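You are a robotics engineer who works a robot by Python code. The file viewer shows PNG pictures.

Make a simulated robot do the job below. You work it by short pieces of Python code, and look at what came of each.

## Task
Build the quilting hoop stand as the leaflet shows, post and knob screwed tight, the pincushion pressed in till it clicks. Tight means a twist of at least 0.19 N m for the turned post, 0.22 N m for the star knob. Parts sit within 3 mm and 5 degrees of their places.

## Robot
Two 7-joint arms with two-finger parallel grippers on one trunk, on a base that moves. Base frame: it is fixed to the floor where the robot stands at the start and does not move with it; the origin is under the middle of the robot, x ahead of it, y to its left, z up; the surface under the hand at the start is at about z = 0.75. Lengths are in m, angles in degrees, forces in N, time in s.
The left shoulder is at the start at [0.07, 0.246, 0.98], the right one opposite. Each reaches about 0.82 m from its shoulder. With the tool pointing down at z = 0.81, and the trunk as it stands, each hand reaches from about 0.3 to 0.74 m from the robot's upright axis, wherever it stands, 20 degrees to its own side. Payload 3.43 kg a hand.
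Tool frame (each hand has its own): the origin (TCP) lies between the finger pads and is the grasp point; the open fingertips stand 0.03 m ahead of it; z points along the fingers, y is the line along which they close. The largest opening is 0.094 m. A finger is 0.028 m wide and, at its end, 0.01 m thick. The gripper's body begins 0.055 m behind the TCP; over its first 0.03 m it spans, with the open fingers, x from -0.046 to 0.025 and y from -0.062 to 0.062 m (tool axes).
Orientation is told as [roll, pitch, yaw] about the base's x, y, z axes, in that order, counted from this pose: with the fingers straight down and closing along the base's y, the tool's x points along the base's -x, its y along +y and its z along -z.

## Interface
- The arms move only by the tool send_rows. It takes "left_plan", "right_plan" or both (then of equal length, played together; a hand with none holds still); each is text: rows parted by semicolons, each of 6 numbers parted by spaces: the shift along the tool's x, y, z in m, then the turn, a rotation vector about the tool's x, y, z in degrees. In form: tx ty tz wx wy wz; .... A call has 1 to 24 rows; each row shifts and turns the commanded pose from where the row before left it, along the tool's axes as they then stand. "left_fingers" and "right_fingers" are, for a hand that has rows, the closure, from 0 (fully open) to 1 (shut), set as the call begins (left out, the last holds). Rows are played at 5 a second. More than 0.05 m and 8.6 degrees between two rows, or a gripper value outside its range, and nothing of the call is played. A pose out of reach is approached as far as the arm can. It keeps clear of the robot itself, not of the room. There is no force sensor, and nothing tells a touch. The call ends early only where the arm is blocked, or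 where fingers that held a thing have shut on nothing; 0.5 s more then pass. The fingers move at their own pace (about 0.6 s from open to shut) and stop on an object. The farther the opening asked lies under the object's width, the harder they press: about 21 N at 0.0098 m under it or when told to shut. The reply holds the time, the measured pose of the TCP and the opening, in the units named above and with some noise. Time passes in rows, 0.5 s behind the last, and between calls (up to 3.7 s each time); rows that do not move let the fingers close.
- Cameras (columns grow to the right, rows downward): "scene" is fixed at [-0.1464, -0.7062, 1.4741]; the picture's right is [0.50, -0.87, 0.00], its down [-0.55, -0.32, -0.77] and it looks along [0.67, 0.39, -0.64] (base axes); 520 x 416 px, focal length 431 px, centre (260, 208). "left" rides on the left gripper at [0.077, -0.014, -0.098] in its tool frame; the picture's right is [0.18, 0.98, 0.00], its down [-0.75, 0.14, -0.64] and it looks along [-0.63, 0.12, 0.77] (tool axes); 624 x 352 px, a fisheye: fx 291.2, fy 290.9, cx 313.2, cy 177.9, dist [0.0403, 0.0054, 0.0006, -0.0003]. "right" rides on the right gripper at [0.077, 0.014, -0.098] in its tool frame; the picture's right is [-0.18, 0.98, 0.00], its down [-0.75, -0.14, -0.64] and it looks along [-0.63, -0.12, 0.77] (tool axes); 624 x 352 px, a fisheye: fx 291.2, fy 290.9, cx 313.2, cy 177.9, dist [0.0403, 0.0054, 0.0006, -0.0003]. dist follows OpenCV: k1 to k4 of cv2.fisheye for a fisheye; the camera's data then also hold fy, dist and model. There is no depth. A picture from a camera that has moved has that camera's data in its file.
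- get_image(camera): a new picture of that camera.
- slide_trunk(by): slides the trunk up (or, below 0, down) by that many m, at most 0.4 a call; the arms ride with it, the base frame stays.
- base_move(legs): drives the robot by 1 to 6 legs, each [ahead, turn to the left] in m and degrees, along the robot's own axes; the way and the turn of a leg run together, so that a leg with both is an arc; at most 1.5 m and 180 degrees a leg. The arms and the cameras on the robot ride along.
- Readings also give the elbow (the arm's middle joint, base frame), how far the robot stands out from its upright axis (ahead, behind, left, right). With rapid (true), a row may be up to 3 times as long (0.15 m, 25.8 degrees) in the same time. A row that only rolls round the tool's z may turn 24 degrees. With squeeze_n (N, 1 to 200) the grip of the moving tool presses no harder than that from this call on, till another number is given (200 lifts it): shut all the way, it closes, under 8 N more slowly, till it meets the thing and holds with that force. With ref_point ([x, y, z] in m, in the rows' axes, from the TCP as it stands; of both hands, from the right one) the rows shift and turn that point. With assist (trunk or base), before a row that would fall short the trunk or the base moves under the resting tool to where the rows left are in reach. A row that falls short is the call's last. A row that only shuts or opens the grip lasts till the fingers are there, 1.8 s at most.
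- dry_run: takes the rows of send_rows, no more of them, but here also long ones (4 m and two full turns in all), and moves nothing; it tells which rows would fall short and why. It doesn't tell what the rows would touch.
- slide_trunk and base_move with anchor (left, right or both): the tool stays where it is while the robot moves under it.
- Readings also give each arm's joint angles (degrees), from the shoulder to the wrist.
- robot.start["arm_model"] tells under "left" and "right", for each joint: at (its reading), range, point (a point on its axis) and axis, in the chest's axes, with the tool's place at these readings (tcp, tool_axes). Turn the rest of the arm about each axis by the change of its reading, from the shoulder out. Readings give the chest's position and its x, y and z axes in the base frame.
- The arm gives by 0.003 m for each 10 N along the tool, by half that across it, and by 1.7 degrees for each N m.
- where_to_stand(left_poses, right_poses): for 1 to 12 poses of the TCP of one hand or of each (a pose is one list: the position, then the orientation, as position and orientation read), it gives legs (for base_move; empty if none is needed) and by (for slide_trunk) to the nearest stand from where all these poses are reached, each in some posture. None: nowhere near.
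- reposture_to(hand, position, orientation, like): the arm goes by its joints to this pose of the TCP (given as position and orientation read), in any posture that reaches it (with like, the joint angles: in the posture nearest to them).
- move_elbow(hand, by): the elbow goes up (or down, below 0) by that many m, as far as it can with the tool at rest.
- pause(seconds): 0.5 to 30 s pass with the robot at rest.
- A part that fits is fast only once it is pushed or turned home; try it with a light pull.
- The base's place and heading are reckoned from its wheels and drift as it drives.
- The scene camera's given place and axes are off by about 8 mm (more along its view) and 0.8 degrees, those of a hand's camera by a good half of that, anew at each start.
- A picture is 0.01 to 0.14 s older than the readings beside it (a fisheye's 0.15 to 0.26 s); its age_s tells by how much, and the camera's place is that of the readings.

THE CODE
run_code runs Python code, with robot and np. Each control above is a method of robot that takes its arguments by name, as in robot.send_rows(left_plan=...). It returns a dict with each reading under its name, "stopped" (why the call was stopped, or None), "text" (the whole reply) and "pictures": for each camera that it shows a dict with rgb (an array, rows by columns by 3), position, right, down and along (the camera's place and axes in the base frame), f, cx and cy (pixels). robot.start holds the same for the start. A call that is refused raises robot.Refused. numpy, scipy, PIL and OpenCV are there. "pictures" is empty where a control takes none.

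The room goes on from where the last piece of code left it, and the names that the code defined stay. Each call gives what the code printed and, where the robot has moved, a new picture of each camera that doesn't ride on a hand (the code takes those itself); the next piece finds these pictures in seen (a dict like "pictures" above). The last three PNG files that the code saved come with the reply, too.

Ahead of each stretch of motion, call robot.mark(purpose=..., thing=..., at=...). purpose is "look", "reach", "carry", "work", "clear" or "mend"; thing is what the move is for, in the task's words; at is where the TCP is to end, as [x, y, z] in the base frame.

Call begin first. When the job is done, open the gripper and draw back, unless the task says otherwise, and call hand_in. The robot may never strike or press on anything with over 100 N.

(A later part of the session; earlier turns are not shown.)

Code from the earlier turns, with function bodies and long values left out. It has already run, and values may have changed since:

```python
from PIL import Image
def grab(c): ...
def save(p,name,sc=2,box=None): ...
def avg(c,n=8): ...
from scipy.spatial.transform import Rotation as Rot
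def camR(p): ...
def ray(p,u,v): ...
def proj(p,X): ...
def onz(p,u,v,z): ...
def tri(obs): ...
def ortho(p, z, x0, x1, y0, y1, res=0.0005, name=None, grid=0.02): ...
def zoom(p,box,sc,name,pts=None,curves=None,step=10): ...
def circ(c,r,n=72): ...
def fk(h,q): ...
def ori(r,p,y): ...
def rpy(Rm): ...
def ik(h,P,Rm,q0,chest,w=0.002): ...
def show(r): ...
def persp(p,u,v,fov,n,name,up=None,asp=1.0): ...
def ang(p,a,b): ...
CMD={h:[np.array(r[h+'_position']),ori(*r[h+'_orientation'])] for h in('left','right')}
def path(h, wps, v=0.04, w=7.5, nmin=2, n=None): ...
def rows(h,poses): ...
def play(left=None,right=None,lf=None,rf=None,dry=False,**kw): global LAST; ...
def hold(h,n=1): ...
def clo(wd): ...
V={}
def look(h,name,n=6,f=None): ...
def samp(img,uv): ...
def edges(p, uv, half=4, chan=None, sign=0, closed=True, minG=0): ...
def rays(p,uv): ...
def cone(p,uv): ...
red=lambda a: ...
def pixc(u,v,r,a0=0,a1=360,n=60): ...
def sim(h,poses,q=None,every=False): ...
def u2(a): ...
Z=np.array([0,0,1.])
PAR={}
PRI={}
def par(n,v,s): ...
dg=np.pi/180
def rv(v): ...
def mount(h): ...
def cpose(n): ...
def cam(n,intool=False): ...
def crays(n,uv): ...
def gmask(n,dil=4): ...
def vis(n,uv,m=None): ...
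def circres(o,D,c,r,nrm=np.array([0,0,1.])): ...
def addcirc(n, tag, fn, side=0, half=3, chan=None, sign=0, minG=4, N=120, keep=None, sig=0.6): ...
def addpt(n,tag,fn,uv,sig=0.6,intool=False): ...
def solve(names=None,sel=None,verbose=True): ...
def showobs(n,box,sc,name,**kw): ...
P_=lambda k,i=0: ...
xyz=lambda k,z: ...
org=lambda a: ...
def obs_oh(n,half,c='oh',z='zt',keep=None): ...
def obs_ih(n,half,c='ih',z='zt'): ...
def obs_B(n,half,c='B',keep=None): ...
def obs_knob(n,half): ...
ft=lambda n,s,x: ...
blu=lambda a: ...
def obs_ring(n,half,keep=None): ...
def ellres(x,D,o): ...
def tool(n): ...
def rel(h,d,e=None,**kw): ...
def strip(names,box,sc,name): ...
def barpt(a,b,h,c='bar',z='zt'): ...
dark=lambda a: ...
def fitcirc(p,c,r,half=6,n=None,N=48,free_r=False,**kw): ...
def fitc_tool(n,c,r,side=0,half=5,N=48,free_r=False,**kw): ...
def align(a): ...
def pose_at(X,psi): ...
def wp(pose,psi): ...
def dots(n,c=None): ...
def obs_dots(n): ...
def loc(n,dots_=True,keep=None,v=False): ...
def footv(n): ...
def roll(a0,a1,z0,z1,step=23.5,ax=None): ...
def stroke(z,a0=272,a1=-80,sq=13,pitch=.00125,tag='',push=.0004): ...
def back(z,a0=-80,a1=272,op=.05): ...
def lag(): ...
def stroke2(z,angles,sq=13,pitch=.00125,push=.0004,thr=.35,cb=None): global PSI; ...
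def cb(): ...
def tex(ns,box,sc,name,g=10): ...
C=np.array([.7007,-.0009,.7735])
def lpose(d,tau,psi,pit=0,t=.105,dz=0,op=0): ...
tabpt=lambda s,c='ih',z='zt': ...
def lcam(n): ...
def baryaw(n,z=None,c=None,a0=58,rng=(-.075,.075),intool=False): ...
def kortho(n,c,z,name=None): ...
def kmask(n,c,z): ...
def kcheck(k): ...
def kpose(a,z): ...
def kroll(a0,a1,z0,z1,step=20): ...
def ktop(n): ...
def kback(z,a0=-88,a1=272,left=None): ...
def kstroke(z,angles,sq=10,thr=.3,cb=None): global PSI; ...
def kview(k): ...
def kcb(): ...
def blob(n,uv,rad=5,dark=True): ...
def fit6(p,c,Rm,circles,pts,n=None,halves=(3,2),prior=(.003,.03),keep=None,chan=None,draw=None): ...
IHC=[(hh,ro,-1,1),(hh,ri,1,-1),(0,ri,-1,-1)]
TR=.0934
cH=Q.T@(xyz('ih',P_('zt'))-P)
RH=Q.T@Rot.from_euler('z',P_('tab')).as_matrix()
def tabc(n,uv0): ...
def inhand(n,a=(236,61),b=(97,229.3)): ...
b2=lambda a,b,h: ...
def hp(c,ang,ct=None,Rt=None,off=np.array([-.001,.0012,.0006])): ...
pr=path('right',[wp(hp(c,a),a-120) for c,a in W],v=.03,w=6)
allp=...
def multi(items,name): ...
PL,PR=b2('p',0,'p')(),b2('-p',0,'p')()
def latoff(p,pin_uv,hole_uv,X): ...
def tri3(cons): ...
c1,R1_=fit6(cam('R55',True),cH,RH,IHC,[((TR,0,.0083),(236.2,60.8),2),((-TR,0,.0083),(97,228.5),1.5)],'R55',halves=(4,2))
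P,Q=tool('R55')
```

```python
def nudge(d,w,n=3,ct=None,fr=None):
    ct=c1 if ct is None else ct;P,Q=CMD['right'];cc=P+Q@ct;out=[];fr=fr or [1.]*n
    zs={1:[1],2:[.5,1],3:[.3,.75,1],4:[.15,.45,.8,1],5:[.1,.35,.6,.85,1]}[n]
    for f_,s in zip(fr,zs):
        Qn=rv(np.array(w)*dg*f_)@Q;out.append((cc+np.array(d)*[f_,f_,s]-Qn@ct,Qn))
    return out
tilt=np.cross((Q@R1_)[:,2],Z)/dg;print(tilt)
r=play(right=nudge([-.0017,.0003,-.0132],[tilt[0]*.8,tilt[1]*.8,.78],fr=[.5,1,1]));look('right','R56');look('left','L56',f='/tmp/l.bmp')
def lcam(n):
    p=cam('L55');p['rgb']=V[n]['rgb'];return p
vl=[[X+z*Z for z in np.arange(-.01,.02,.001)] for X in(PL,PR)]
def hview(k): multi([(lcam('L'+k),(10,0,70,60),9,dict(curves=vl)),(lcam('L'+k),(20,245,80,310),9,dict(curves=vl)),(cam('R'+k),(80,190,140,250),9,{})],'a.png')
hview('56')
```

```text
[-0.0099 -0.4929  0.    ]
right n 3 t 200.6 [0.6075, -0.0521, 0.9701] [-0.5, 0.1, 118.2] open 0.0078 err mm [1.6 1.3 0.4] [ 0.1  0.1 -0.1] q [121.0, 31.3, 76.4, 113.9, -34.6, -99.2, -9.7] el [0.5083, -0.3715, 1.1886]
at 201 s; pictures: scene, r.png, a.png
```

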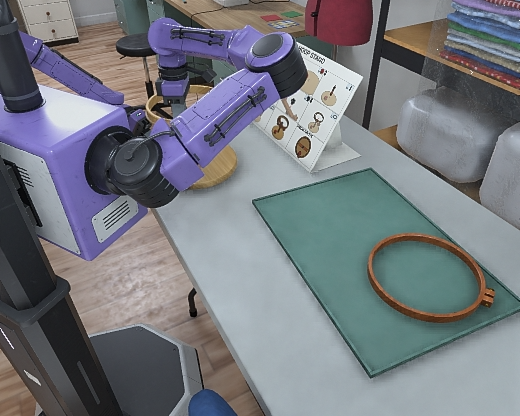

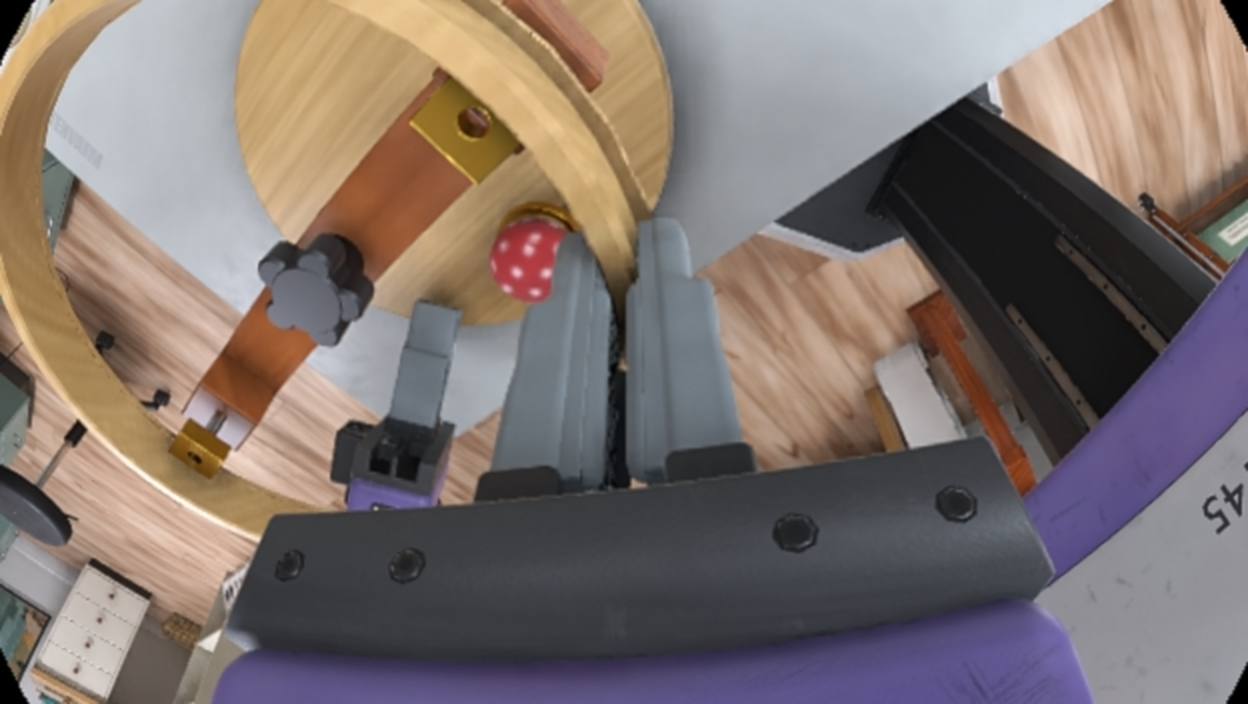

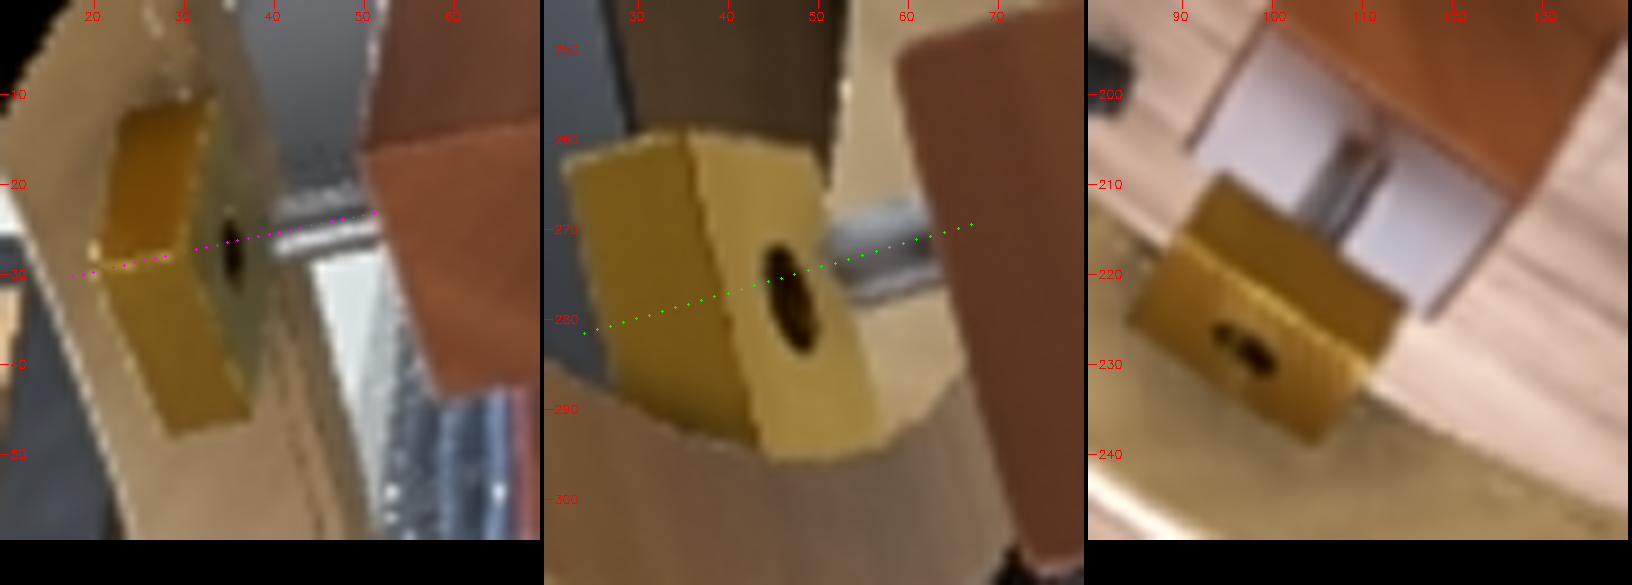

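```python
for a,b,h,u,v in[('e',-1,'t',90,206.5),('e',1,'t',117,225.7),('i',1,'t',127.7,212.3)]: addpt('R56','bar%s%d%s'%(a,b,h),b2(a,b,h),(u,v))
loc('R56',False,keep=lambda uv,X:((uv[:,0]<150)&(uv[:,1]>8)&(uv[:,1]<110))|((uv[:,0]>315)&(uv[:,1]<90)),v=True)
x=tri3([(latoff(cam('L55'),(51.8,273.8),(47,277.8),PL),PL),(latoff(cam('L55'),(39.7,25.5),(35.4,27.7),PR),PR),(latoff(cam('R56'),(105.3,215.3),(97,228.3),PL),PL)])
P,Q=tool('R56');print('by right cam: R',P+Q@(c1+R1_@[TR,0,0])-PR,'L',P+Q@(c1+R1_@[-TR,0,0])-PL)
```

```text
[ 0.2  0.6  0.2  3.8  0.7 -0.5] [('bare-1t', 1), ('bare1t', 1), ('bari1t', 1), ('B_t', 29), ('B_b', 5)]
lat mm [ 1.43  1.04 -0.29] hoop err mm [0.93 1.08] deg -0.03
by right cam: R [0.0019 0.0003 0.0038] L [0.0001 0.0007 0.0041]
at 201 s; pictures: none, as the robot has not moved
```

```python
r=play(right=nudge([-.001,-.0009,-.0075],[0,0,-.1],n=4));look('right','R57');look('left','L57',f='/tmp/l.bmp');hview('57');print(blob('R57',(97,228.5),5))
```

```text
right n 4 t 201.7 [0.6059, -0.0534, 0.9629] [-0.7, 0.2, 118.1] open 0.0078 err mm [1.1 0.7 0.7] [ 0.1 -0.2 -0.1] q [119.3, 31.9, 76.9, 114.9, -36.4, -99.0, -9.0] el [0.5124, -0.3745, 1.1833]
(array([ 96.7457, 229.2239]), np.float64(2.7152315943501795))
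at 202 s; pictures: scene, r.png, a.png
```

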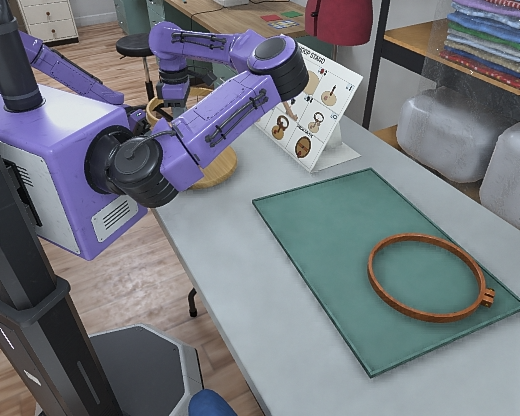

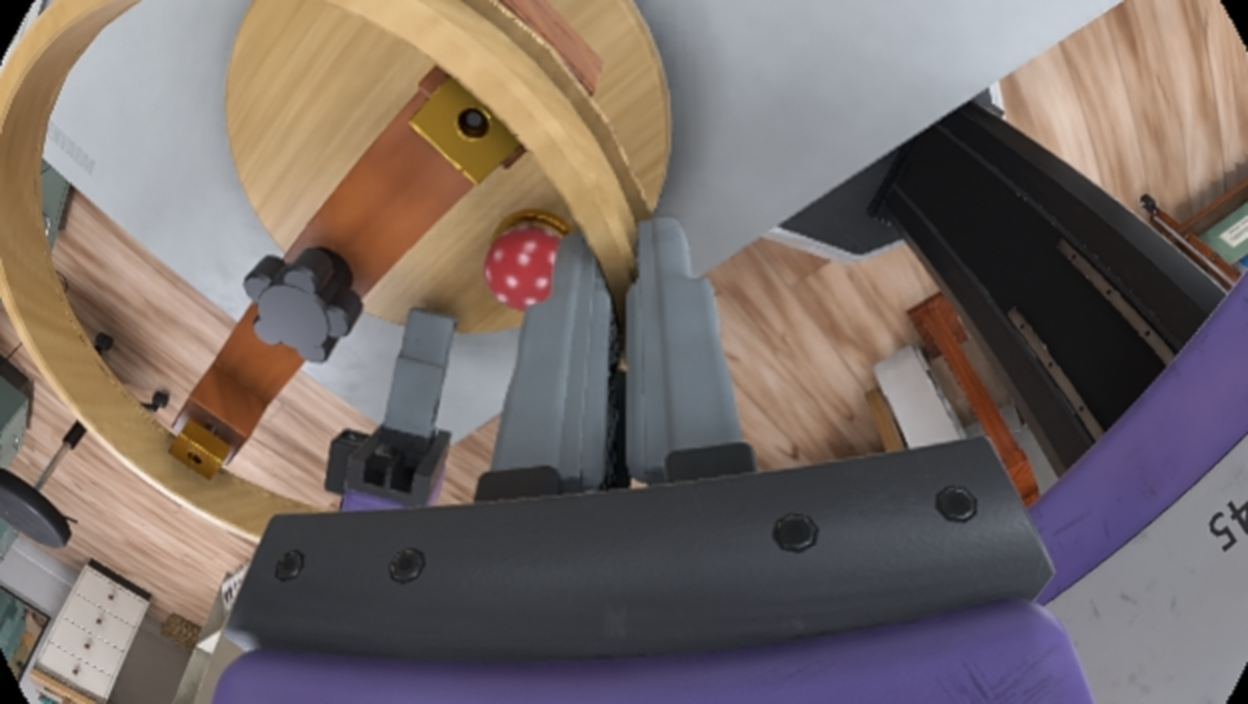

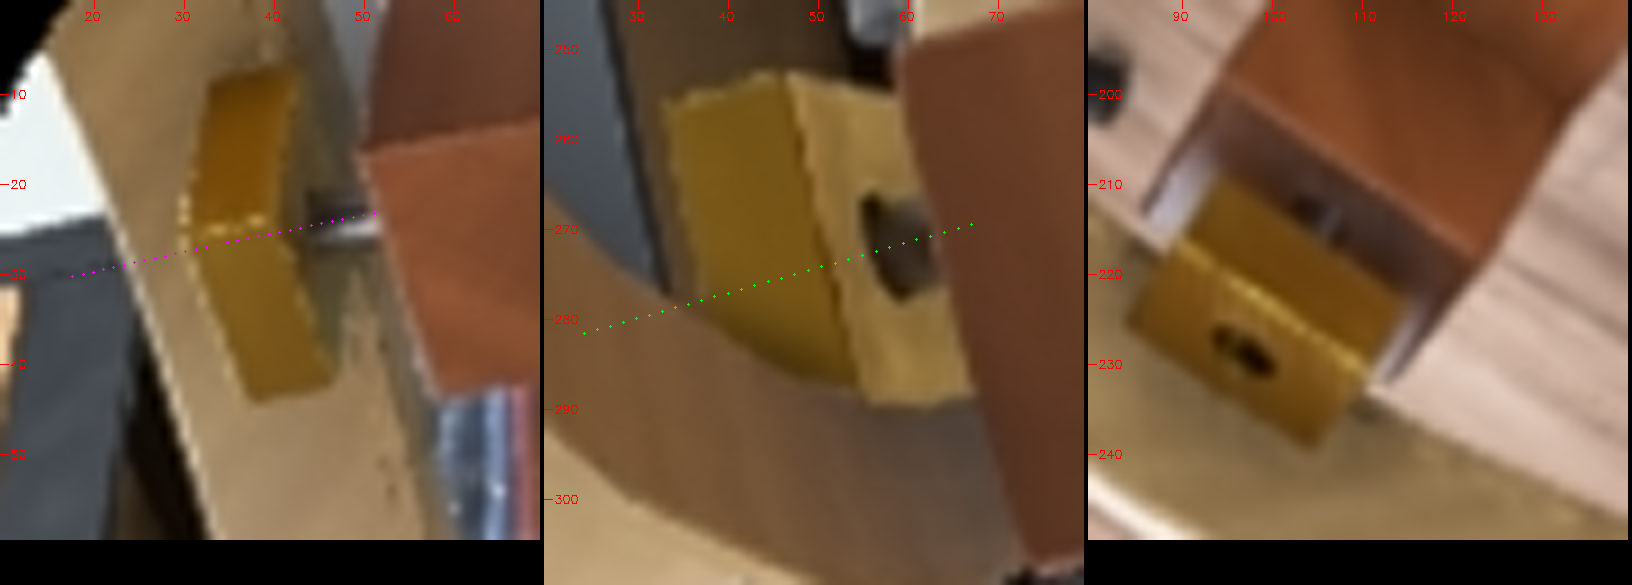

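```python
r=play(right=nudge([0,0,-.0093],[0,0,0],n=4));look('right','R58');look('left','L58');hview('58')
```

```text
right n 4 t 202.8 [0.6054, -0.0523, 0.9547] [-0.8, 0.2, 118.0] open 0.0078 err mm [0.6 1.8 1.8] [ 0.1 -0.2 -0.2] q [118.7, 31.8, 76.3, 115.4, -37.9, -98.0, -9.0] el [0.5127, -0.374, 1.1776]
at 203 s; pictures: scene, r.png, l.png, a.png
```

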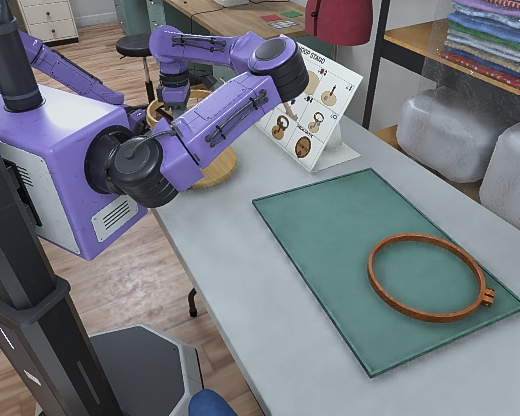

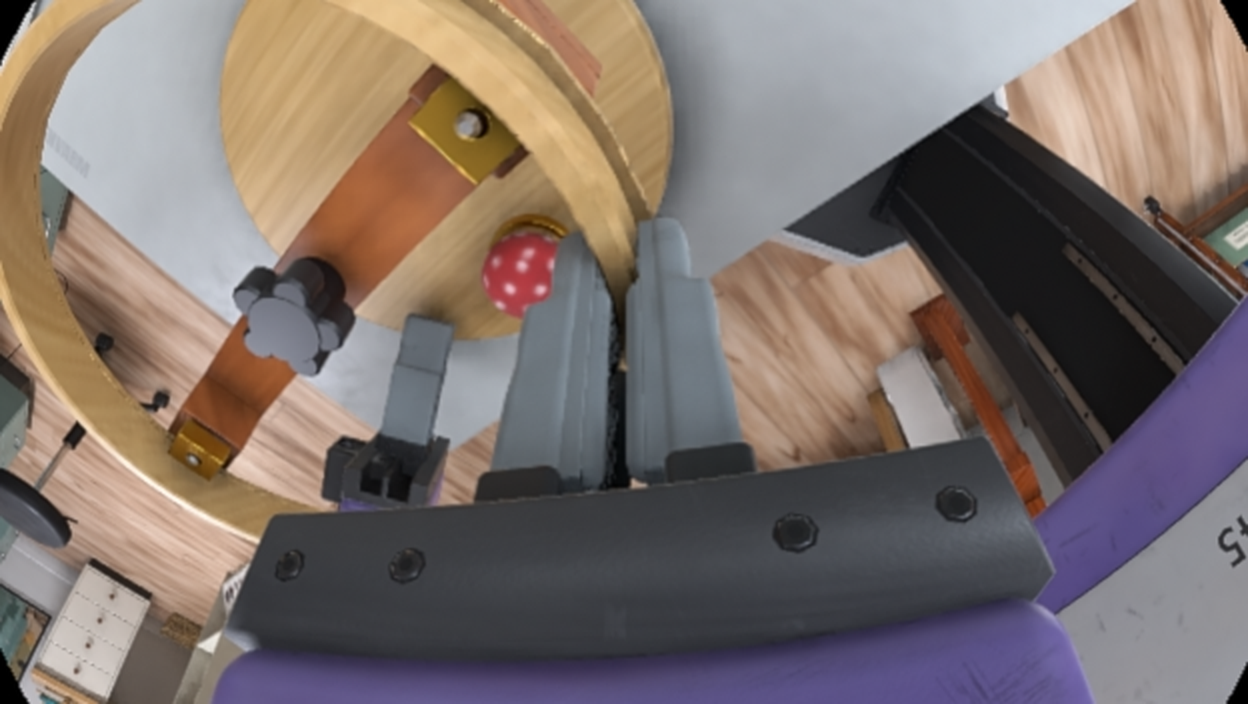

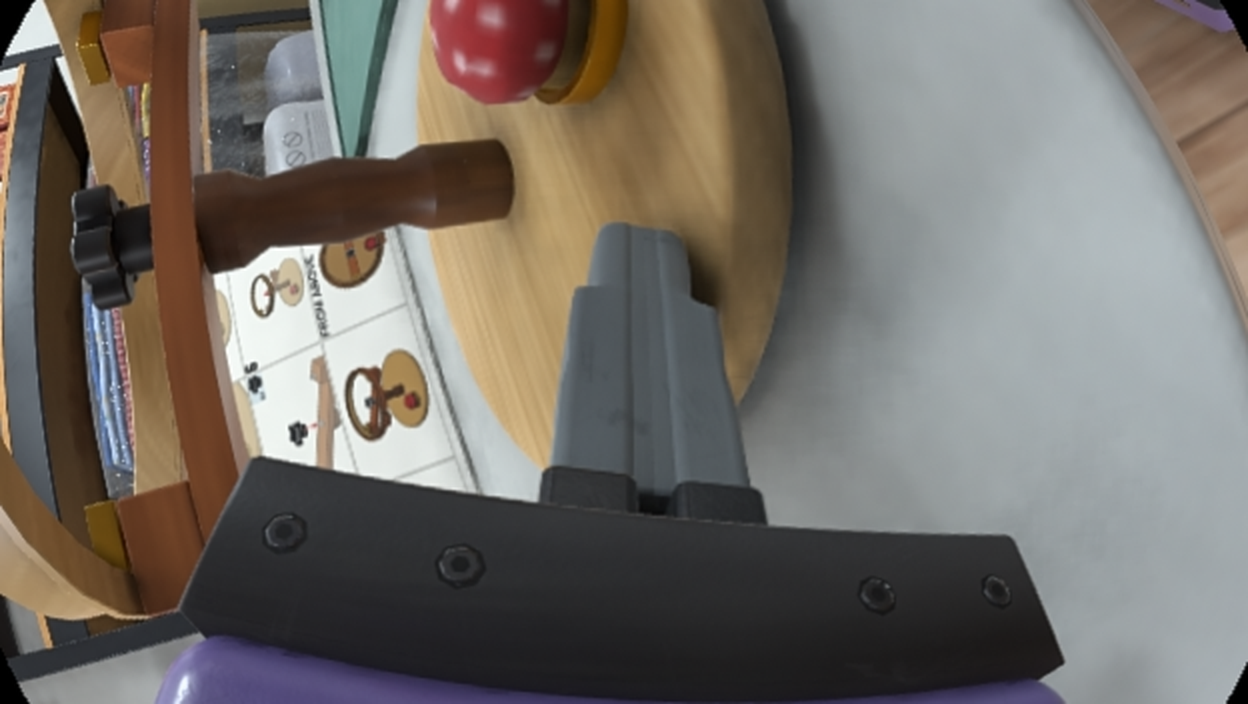

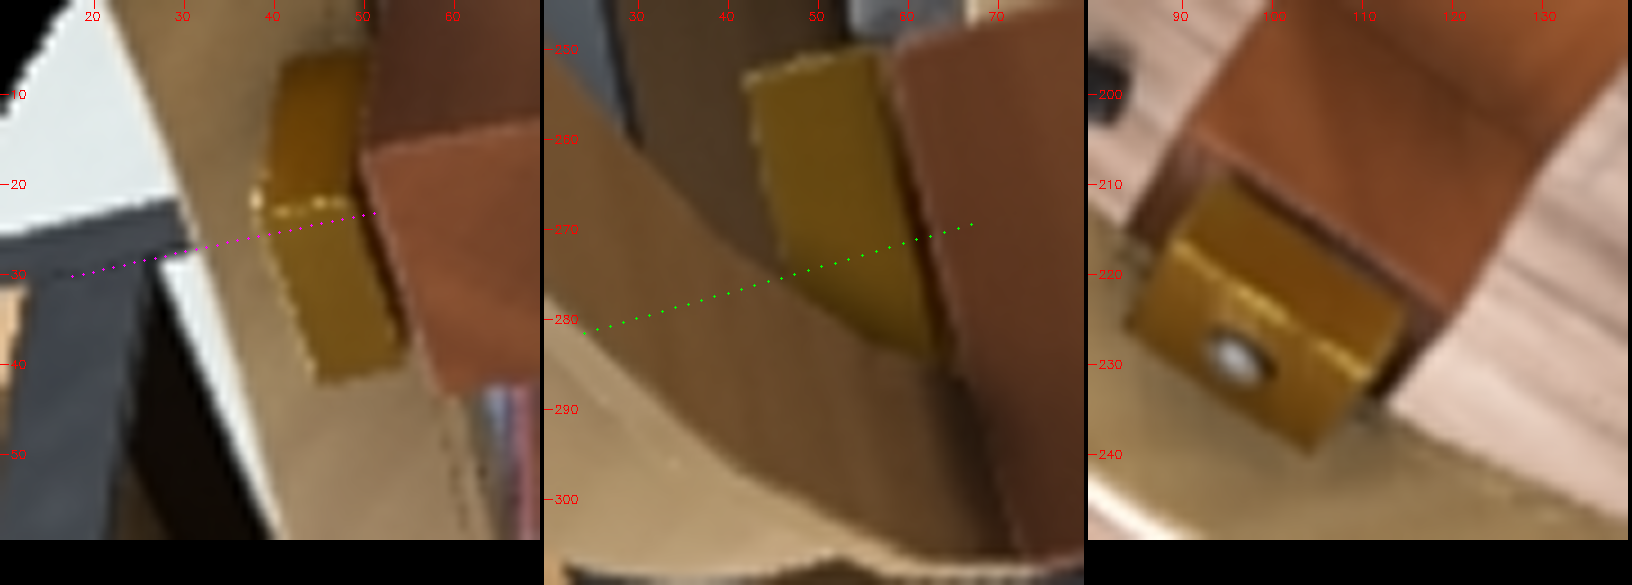

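```python
look('left','L58',n=16,f='/tmp/l.bmp');look('right','R58',n=12,f='/tmp/l.bmp')
def pm(items,name):
    ims=[]
    for p,u,v,fov,n_,asp in items: persp(p,u,v,fov,n_,'/tmp/t.bmp',asp=asp);ims.append(np.array(Image.open('/tmp/t.bmp')))
    Image.fromarray(np.hstack(ims)).save(name)
pm([(lcam('L58'),58,280,18,750,1),(lcam('L58'),52,24,14,750,1)],'a.png')
pm([(lcam('L56'),52,280,18,750,1),(lcam('L56'),42,24,14,750,1)],'b.png')
pm([(cam('R52'),97,226,12,750,1),(cam('R30'),33,124,12,750,1)],'c.png')
```

```text
at 203 s; pictures: a.png, b.png, c.png
```

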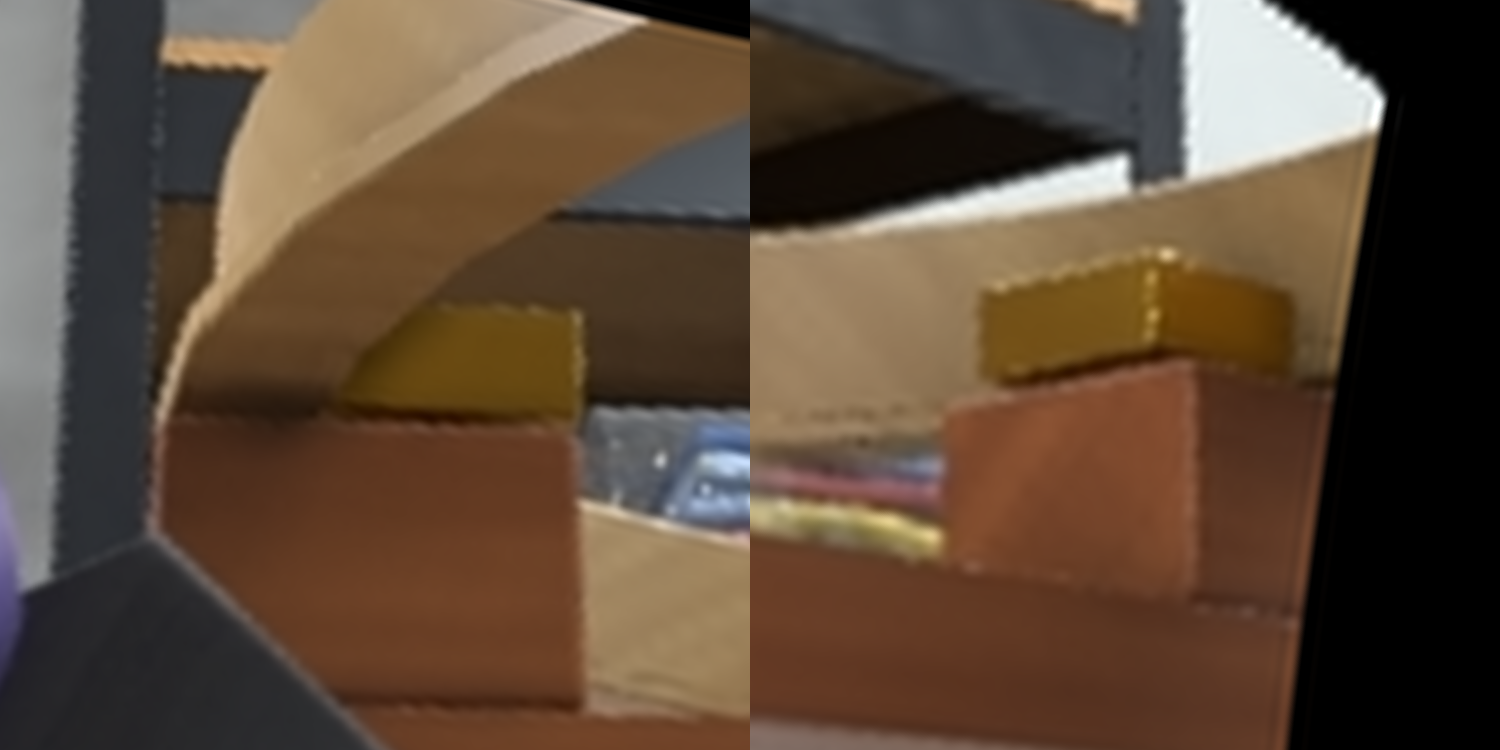

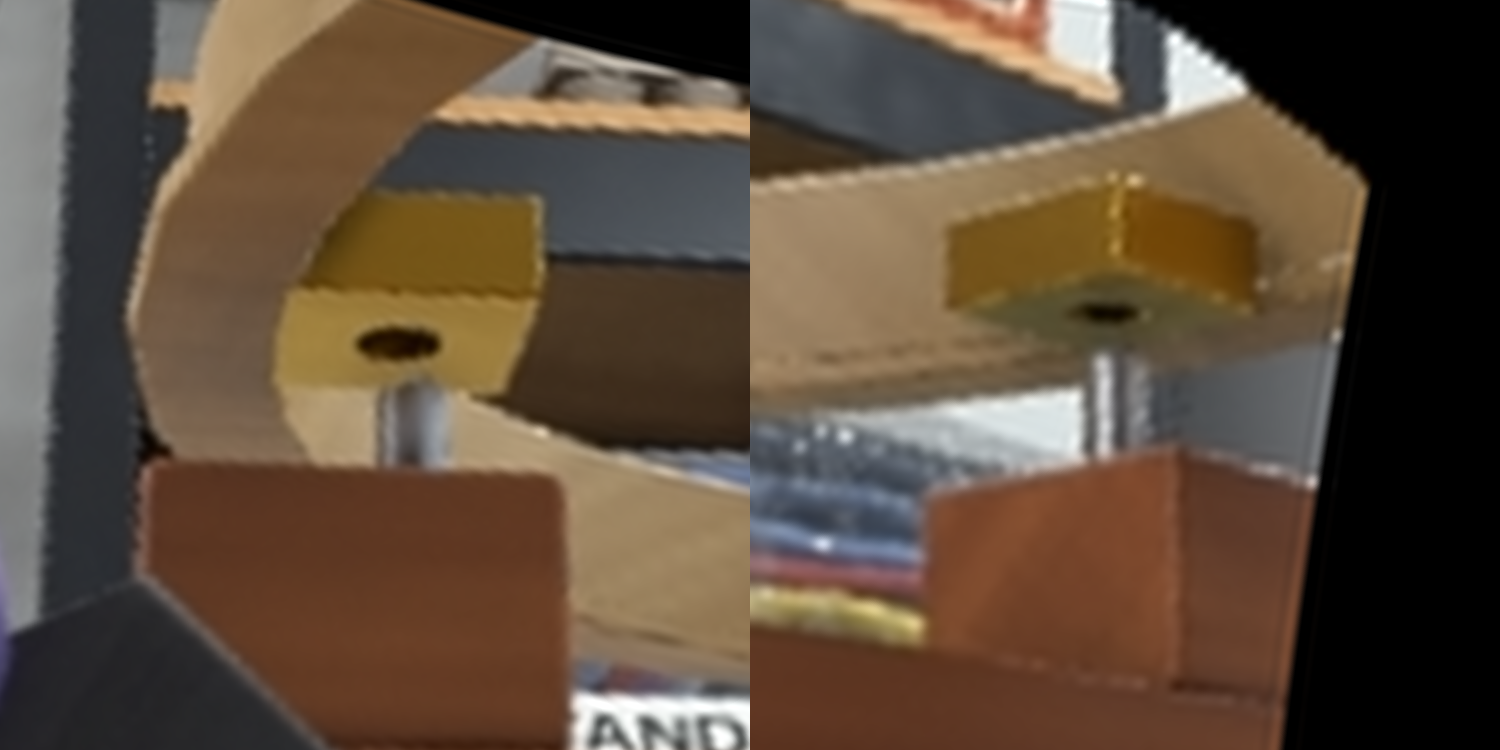

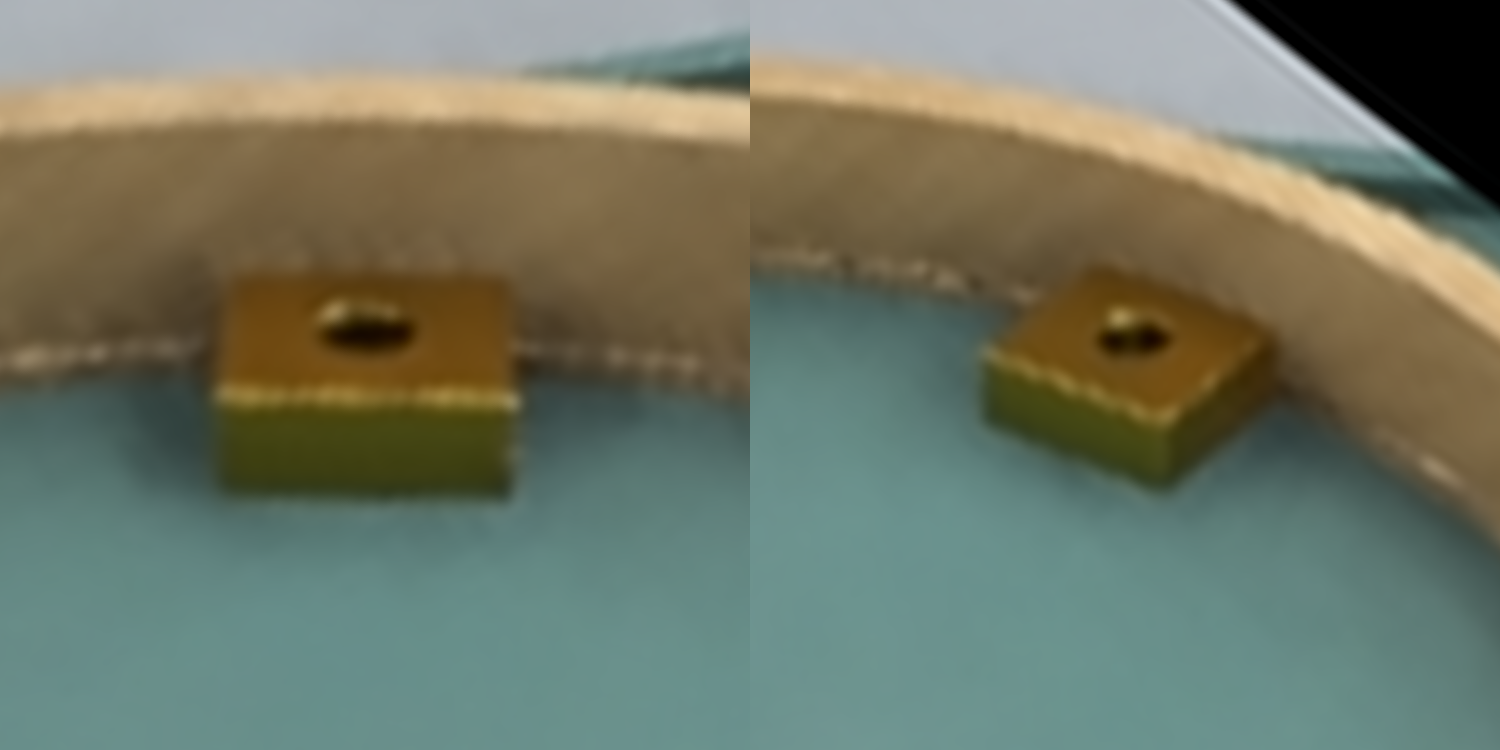

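```python
import inspect
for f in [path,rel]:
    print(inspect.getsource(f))
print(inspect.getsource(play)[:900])
p=look('scene','S60',f='s.png'); look('left','L60',f='l.png'); look('right','R60',f='r.png')
Image.open('s.png').resize((1300,1040),Image.LANCZOS).save('s.png')
print(PAR['oh'],PAR['ohd'],PAR['ihd'])
```

```text
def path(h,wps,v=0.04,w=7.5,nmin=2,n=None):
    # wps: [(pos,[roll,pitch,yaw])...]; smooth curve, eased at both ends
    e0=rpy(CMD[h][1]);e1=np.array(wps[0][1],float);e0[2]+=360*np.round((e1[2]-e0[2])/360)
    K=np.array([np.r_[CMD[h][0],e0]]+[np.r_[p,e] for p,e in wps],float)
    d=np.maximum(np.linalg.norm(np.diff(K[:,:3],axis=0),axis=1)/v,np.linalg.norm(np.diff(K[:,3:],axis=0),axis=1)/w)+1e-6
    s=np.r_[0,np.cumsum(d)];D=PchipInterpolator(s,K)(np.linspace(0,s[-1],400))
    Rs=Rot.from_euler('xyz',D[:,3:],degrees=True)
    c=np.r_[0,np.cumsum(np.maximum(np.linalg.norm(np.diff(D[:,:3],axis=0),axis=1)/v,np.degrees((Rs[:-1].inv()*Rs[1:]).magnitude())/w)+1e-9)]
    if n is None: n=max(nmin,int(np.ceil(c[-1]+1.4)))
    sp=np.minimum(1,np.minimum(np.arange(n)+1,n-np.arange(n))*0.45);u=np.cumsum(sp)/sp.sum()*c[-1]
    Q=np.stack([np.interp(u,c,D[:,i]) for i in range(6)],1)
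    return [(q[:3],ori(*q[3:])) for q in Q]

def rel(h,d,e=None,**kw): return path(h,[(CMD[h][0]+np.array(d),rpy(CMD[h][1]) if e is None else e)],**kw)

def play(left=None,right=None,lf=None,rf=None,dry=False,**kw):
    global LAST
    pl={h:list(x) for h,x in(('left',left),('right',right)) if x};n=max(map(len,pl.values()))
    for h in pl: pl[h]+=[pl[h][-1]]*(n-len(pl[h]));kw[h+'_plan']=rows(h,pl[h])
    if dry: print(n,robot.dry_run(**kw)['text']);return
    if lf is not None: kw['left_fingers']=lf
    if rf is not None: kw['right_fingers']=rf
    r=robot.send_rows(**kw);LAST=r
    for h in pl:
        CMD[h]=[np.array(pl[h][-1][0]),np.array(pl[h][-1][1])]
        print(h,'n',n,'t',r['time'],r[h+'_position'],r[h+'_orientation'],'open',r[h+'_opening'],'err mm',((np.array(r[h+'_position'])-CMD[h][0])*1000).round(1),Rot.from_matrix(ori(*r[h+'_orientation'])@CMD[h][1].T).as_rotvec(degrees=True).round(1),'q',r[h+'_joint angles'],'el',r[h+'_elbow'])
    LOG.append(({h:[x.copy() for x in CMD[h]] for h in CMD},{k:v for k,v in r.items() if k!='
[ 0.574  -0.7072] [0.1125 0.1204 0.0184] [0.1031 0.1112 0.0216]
at 203 s; pictures: l.png, r.png, s.png
```

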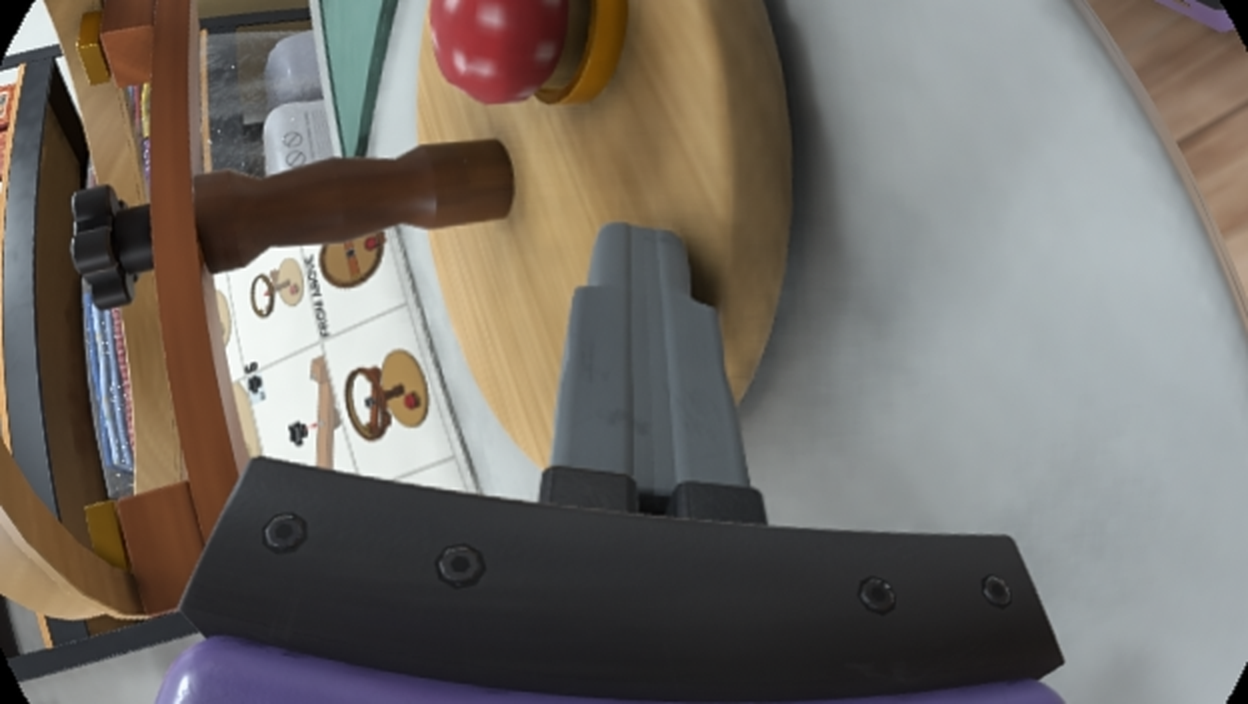

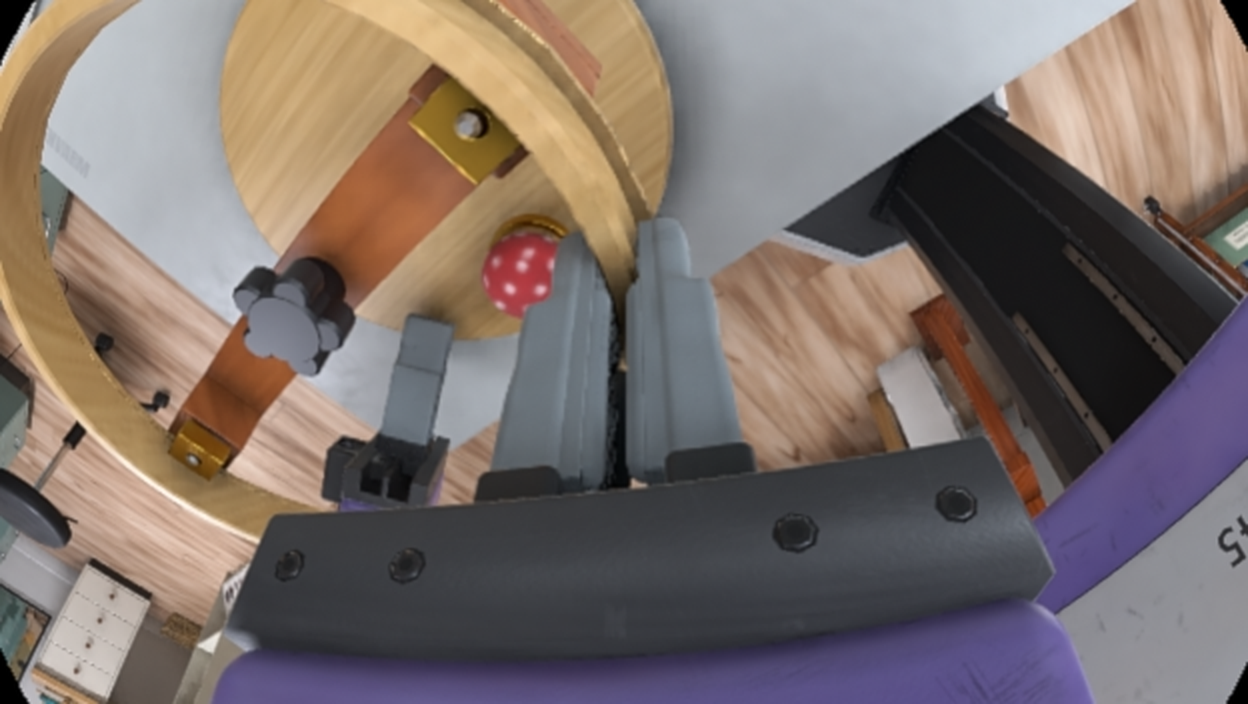

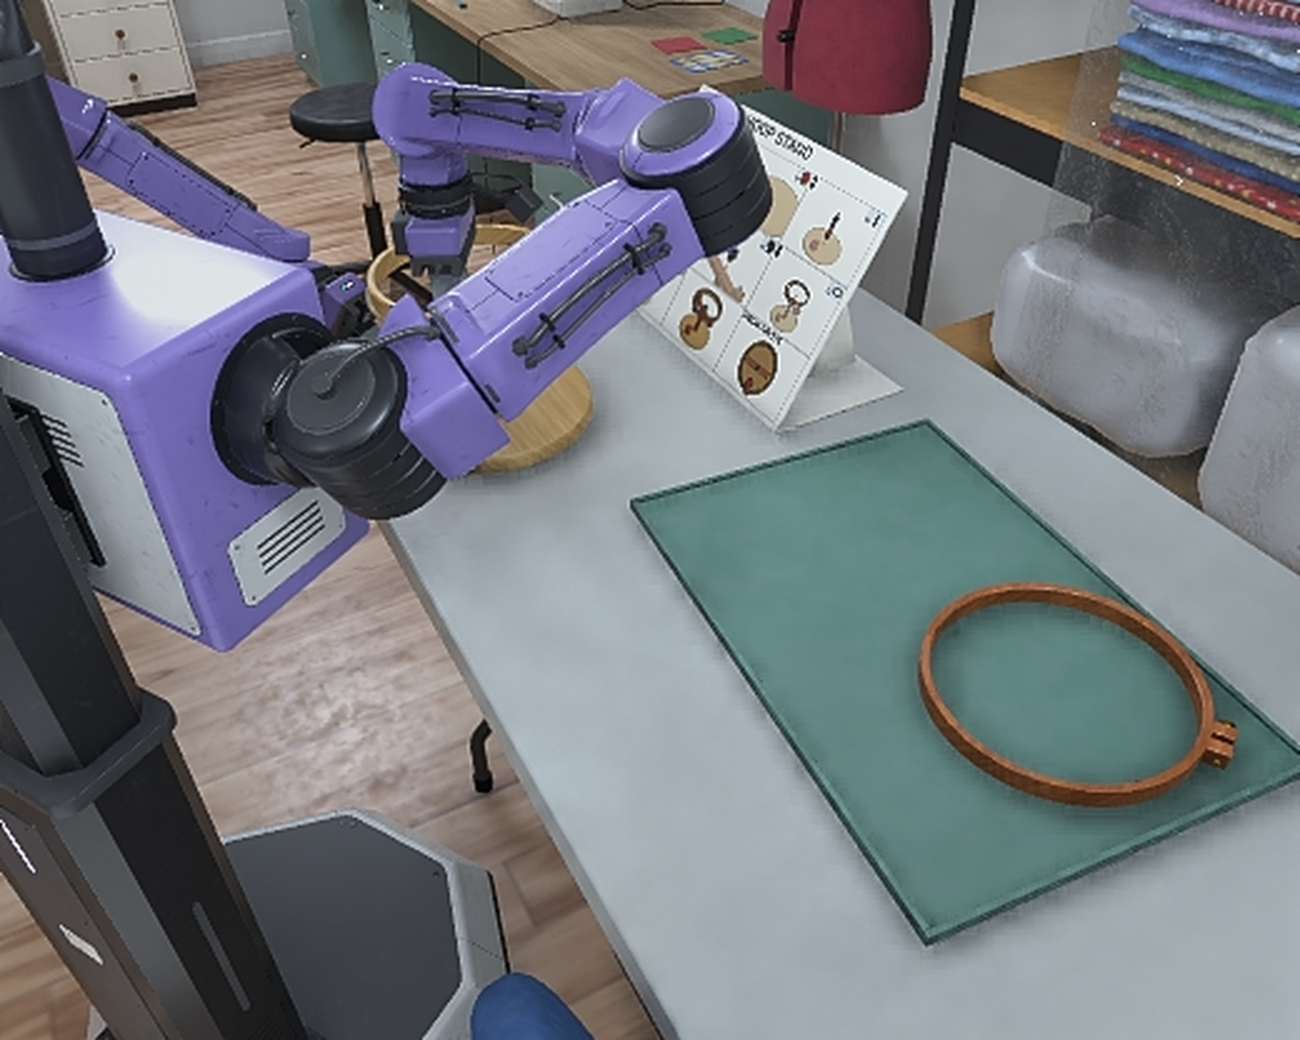

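```python
robot.mark(purpose='clear',thing='inner hoop',at=[0.605,-0.054,1.0])
play(right=hold('right',1),rf=clo(0.036))
look('left','L61',f='l.png'); look('right','R61',f='r.png')
multi([(V['L60'],(0,0,120,330),3,{}),(V['L61'],(0,0,120,330),3,{})],'z.png')
```

```text
right n 1 t 203.3 [0.6043, -0.0526, 0.9528] [-0.8, 0.3, 118.0] open 0.0361 err mm [-0.5  1.5 -0.1] [ 0.  -0.3 -0.2] q [118.6, 31.8, 76.1, 115.6, -38.2, -97.8, -8.9] el [0.5127, -0.374, 1.1776]
at 203 s; pictures: scene, l.png, r.png, z.png
```

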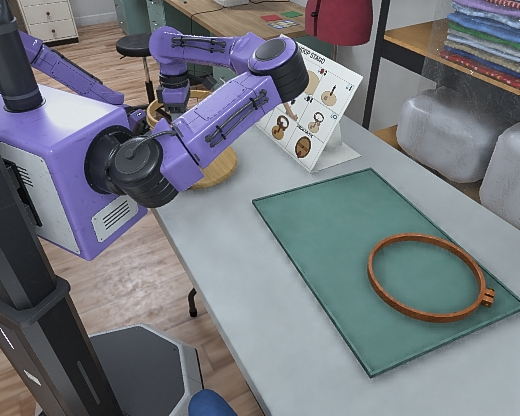

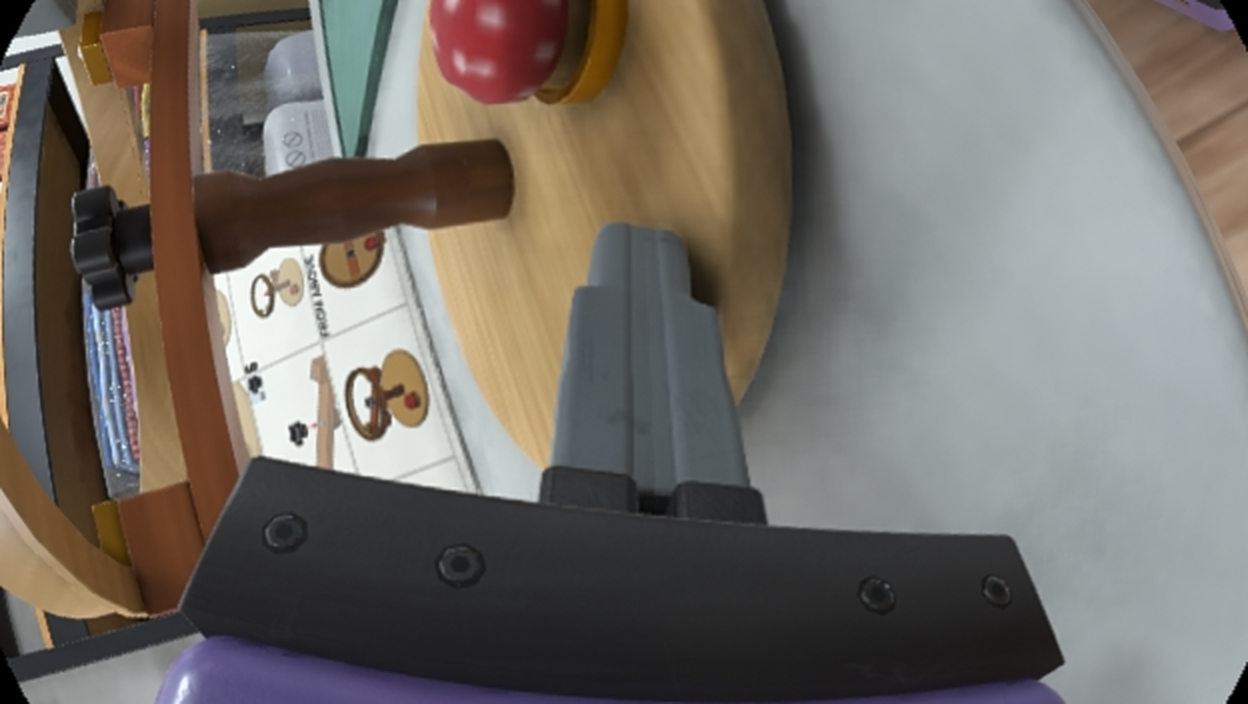

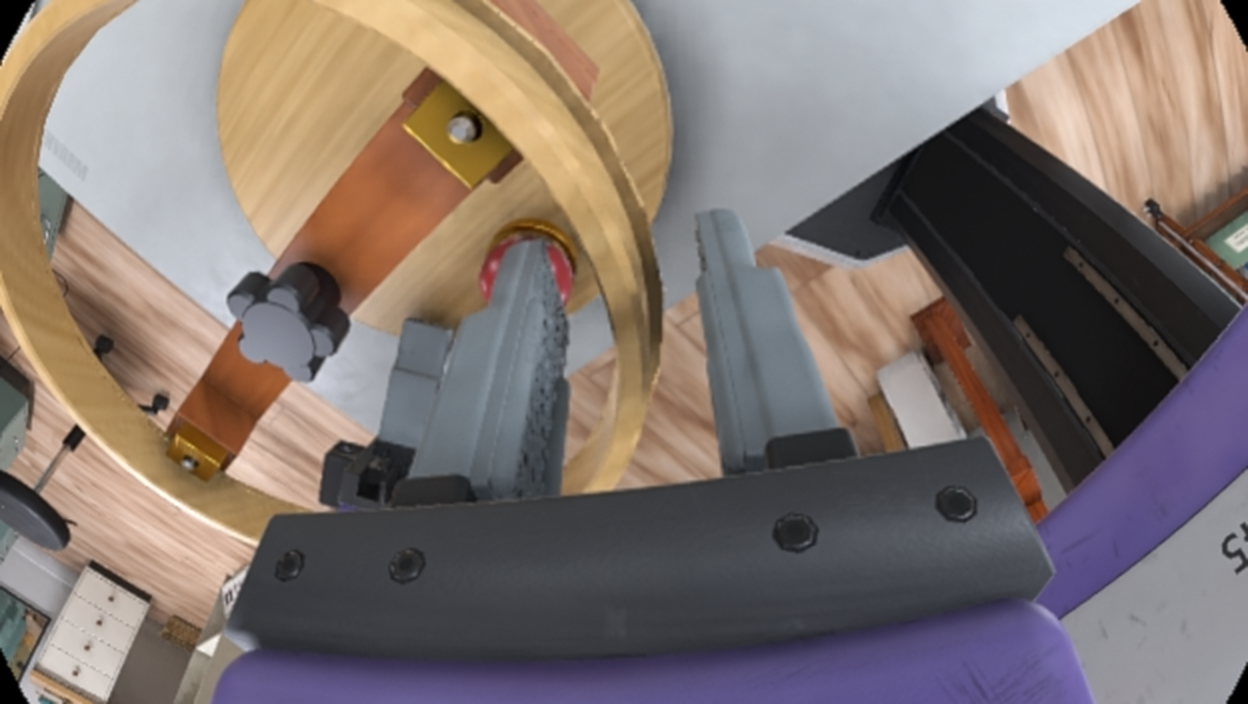

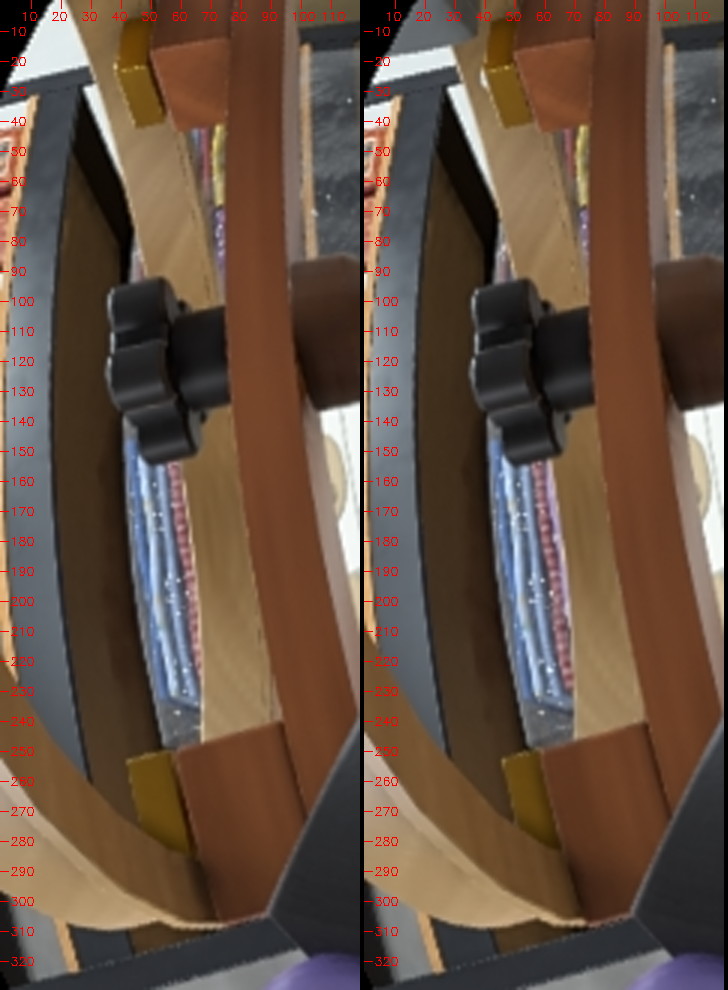

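```python
p=cam('R61')
c,Rm=fit6(p,np.array([.7009,-.0016,.918]),np.eye(3),IHC,[],n='R61',halves=(5,3,2))
print(c,Rot.from_matrix(Rm).as_rotvec(degrees=True))
cv=[circ([0,0,z],r_,200)@Rm.T+c for z,r_,*_ in IHC]
zoom(p,(0,0,400,300),3,'r.png',curves=cv,pts=[PL,PR] if not callable(PL) else [PL(),PR()],step=20)
pl=lcam('L61')
zoom(pl,(0,0,200,352),3,'l.png',curves=cv,pts=[PL,PR] if not callable(PL) else [PL(),PR()],step=20)
ps=cam('S60') if 'S60' in V else None
oc=np.r_[PAR['oh'],PAR['zt'][0] if hasattr(PAR['zt'],'__len__') else PAR['zt']]
ortho(ps,oc[2]+.0184,.43,.72,-.88,-.56,res=.0003,name='o.png')
```

```text
fit6 [40, 24, 70] 0.24 []
[ 0.6997 -0.0024  0.9193] [ 0.0588 -0.1515  0.0001]
Traceback (most recent call last):
  File "code97", line 8, in <module>
    ps=cam('S60') if 'S60' in V else None
       ~~~^^^^^^^
  File "code22", line 17, in cam
    o,Q=mount(V[n]['hand']) if intool else cpose(n);p=dict(V[n]);p.update(position=o,right=Q[:,0],down=Q[:,1],along=Q[:,2]);return p
                                           ~~~~~^^^
  File "code22", line 15, in cpose
    P,Q=tool(n);t,m=mount(V[n]['hand']);return P+Q@t,Q@m
        ~~~~^^^
  File "code25", line 7, in tool
    d=PAR['v'+n];return p['tcp']+d[:3],rv(d[3:])@p['Rt']
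                        ~^^^^^^^
KeyError: 'tcp'
at 203 s; pictures: r.png, l.png
```

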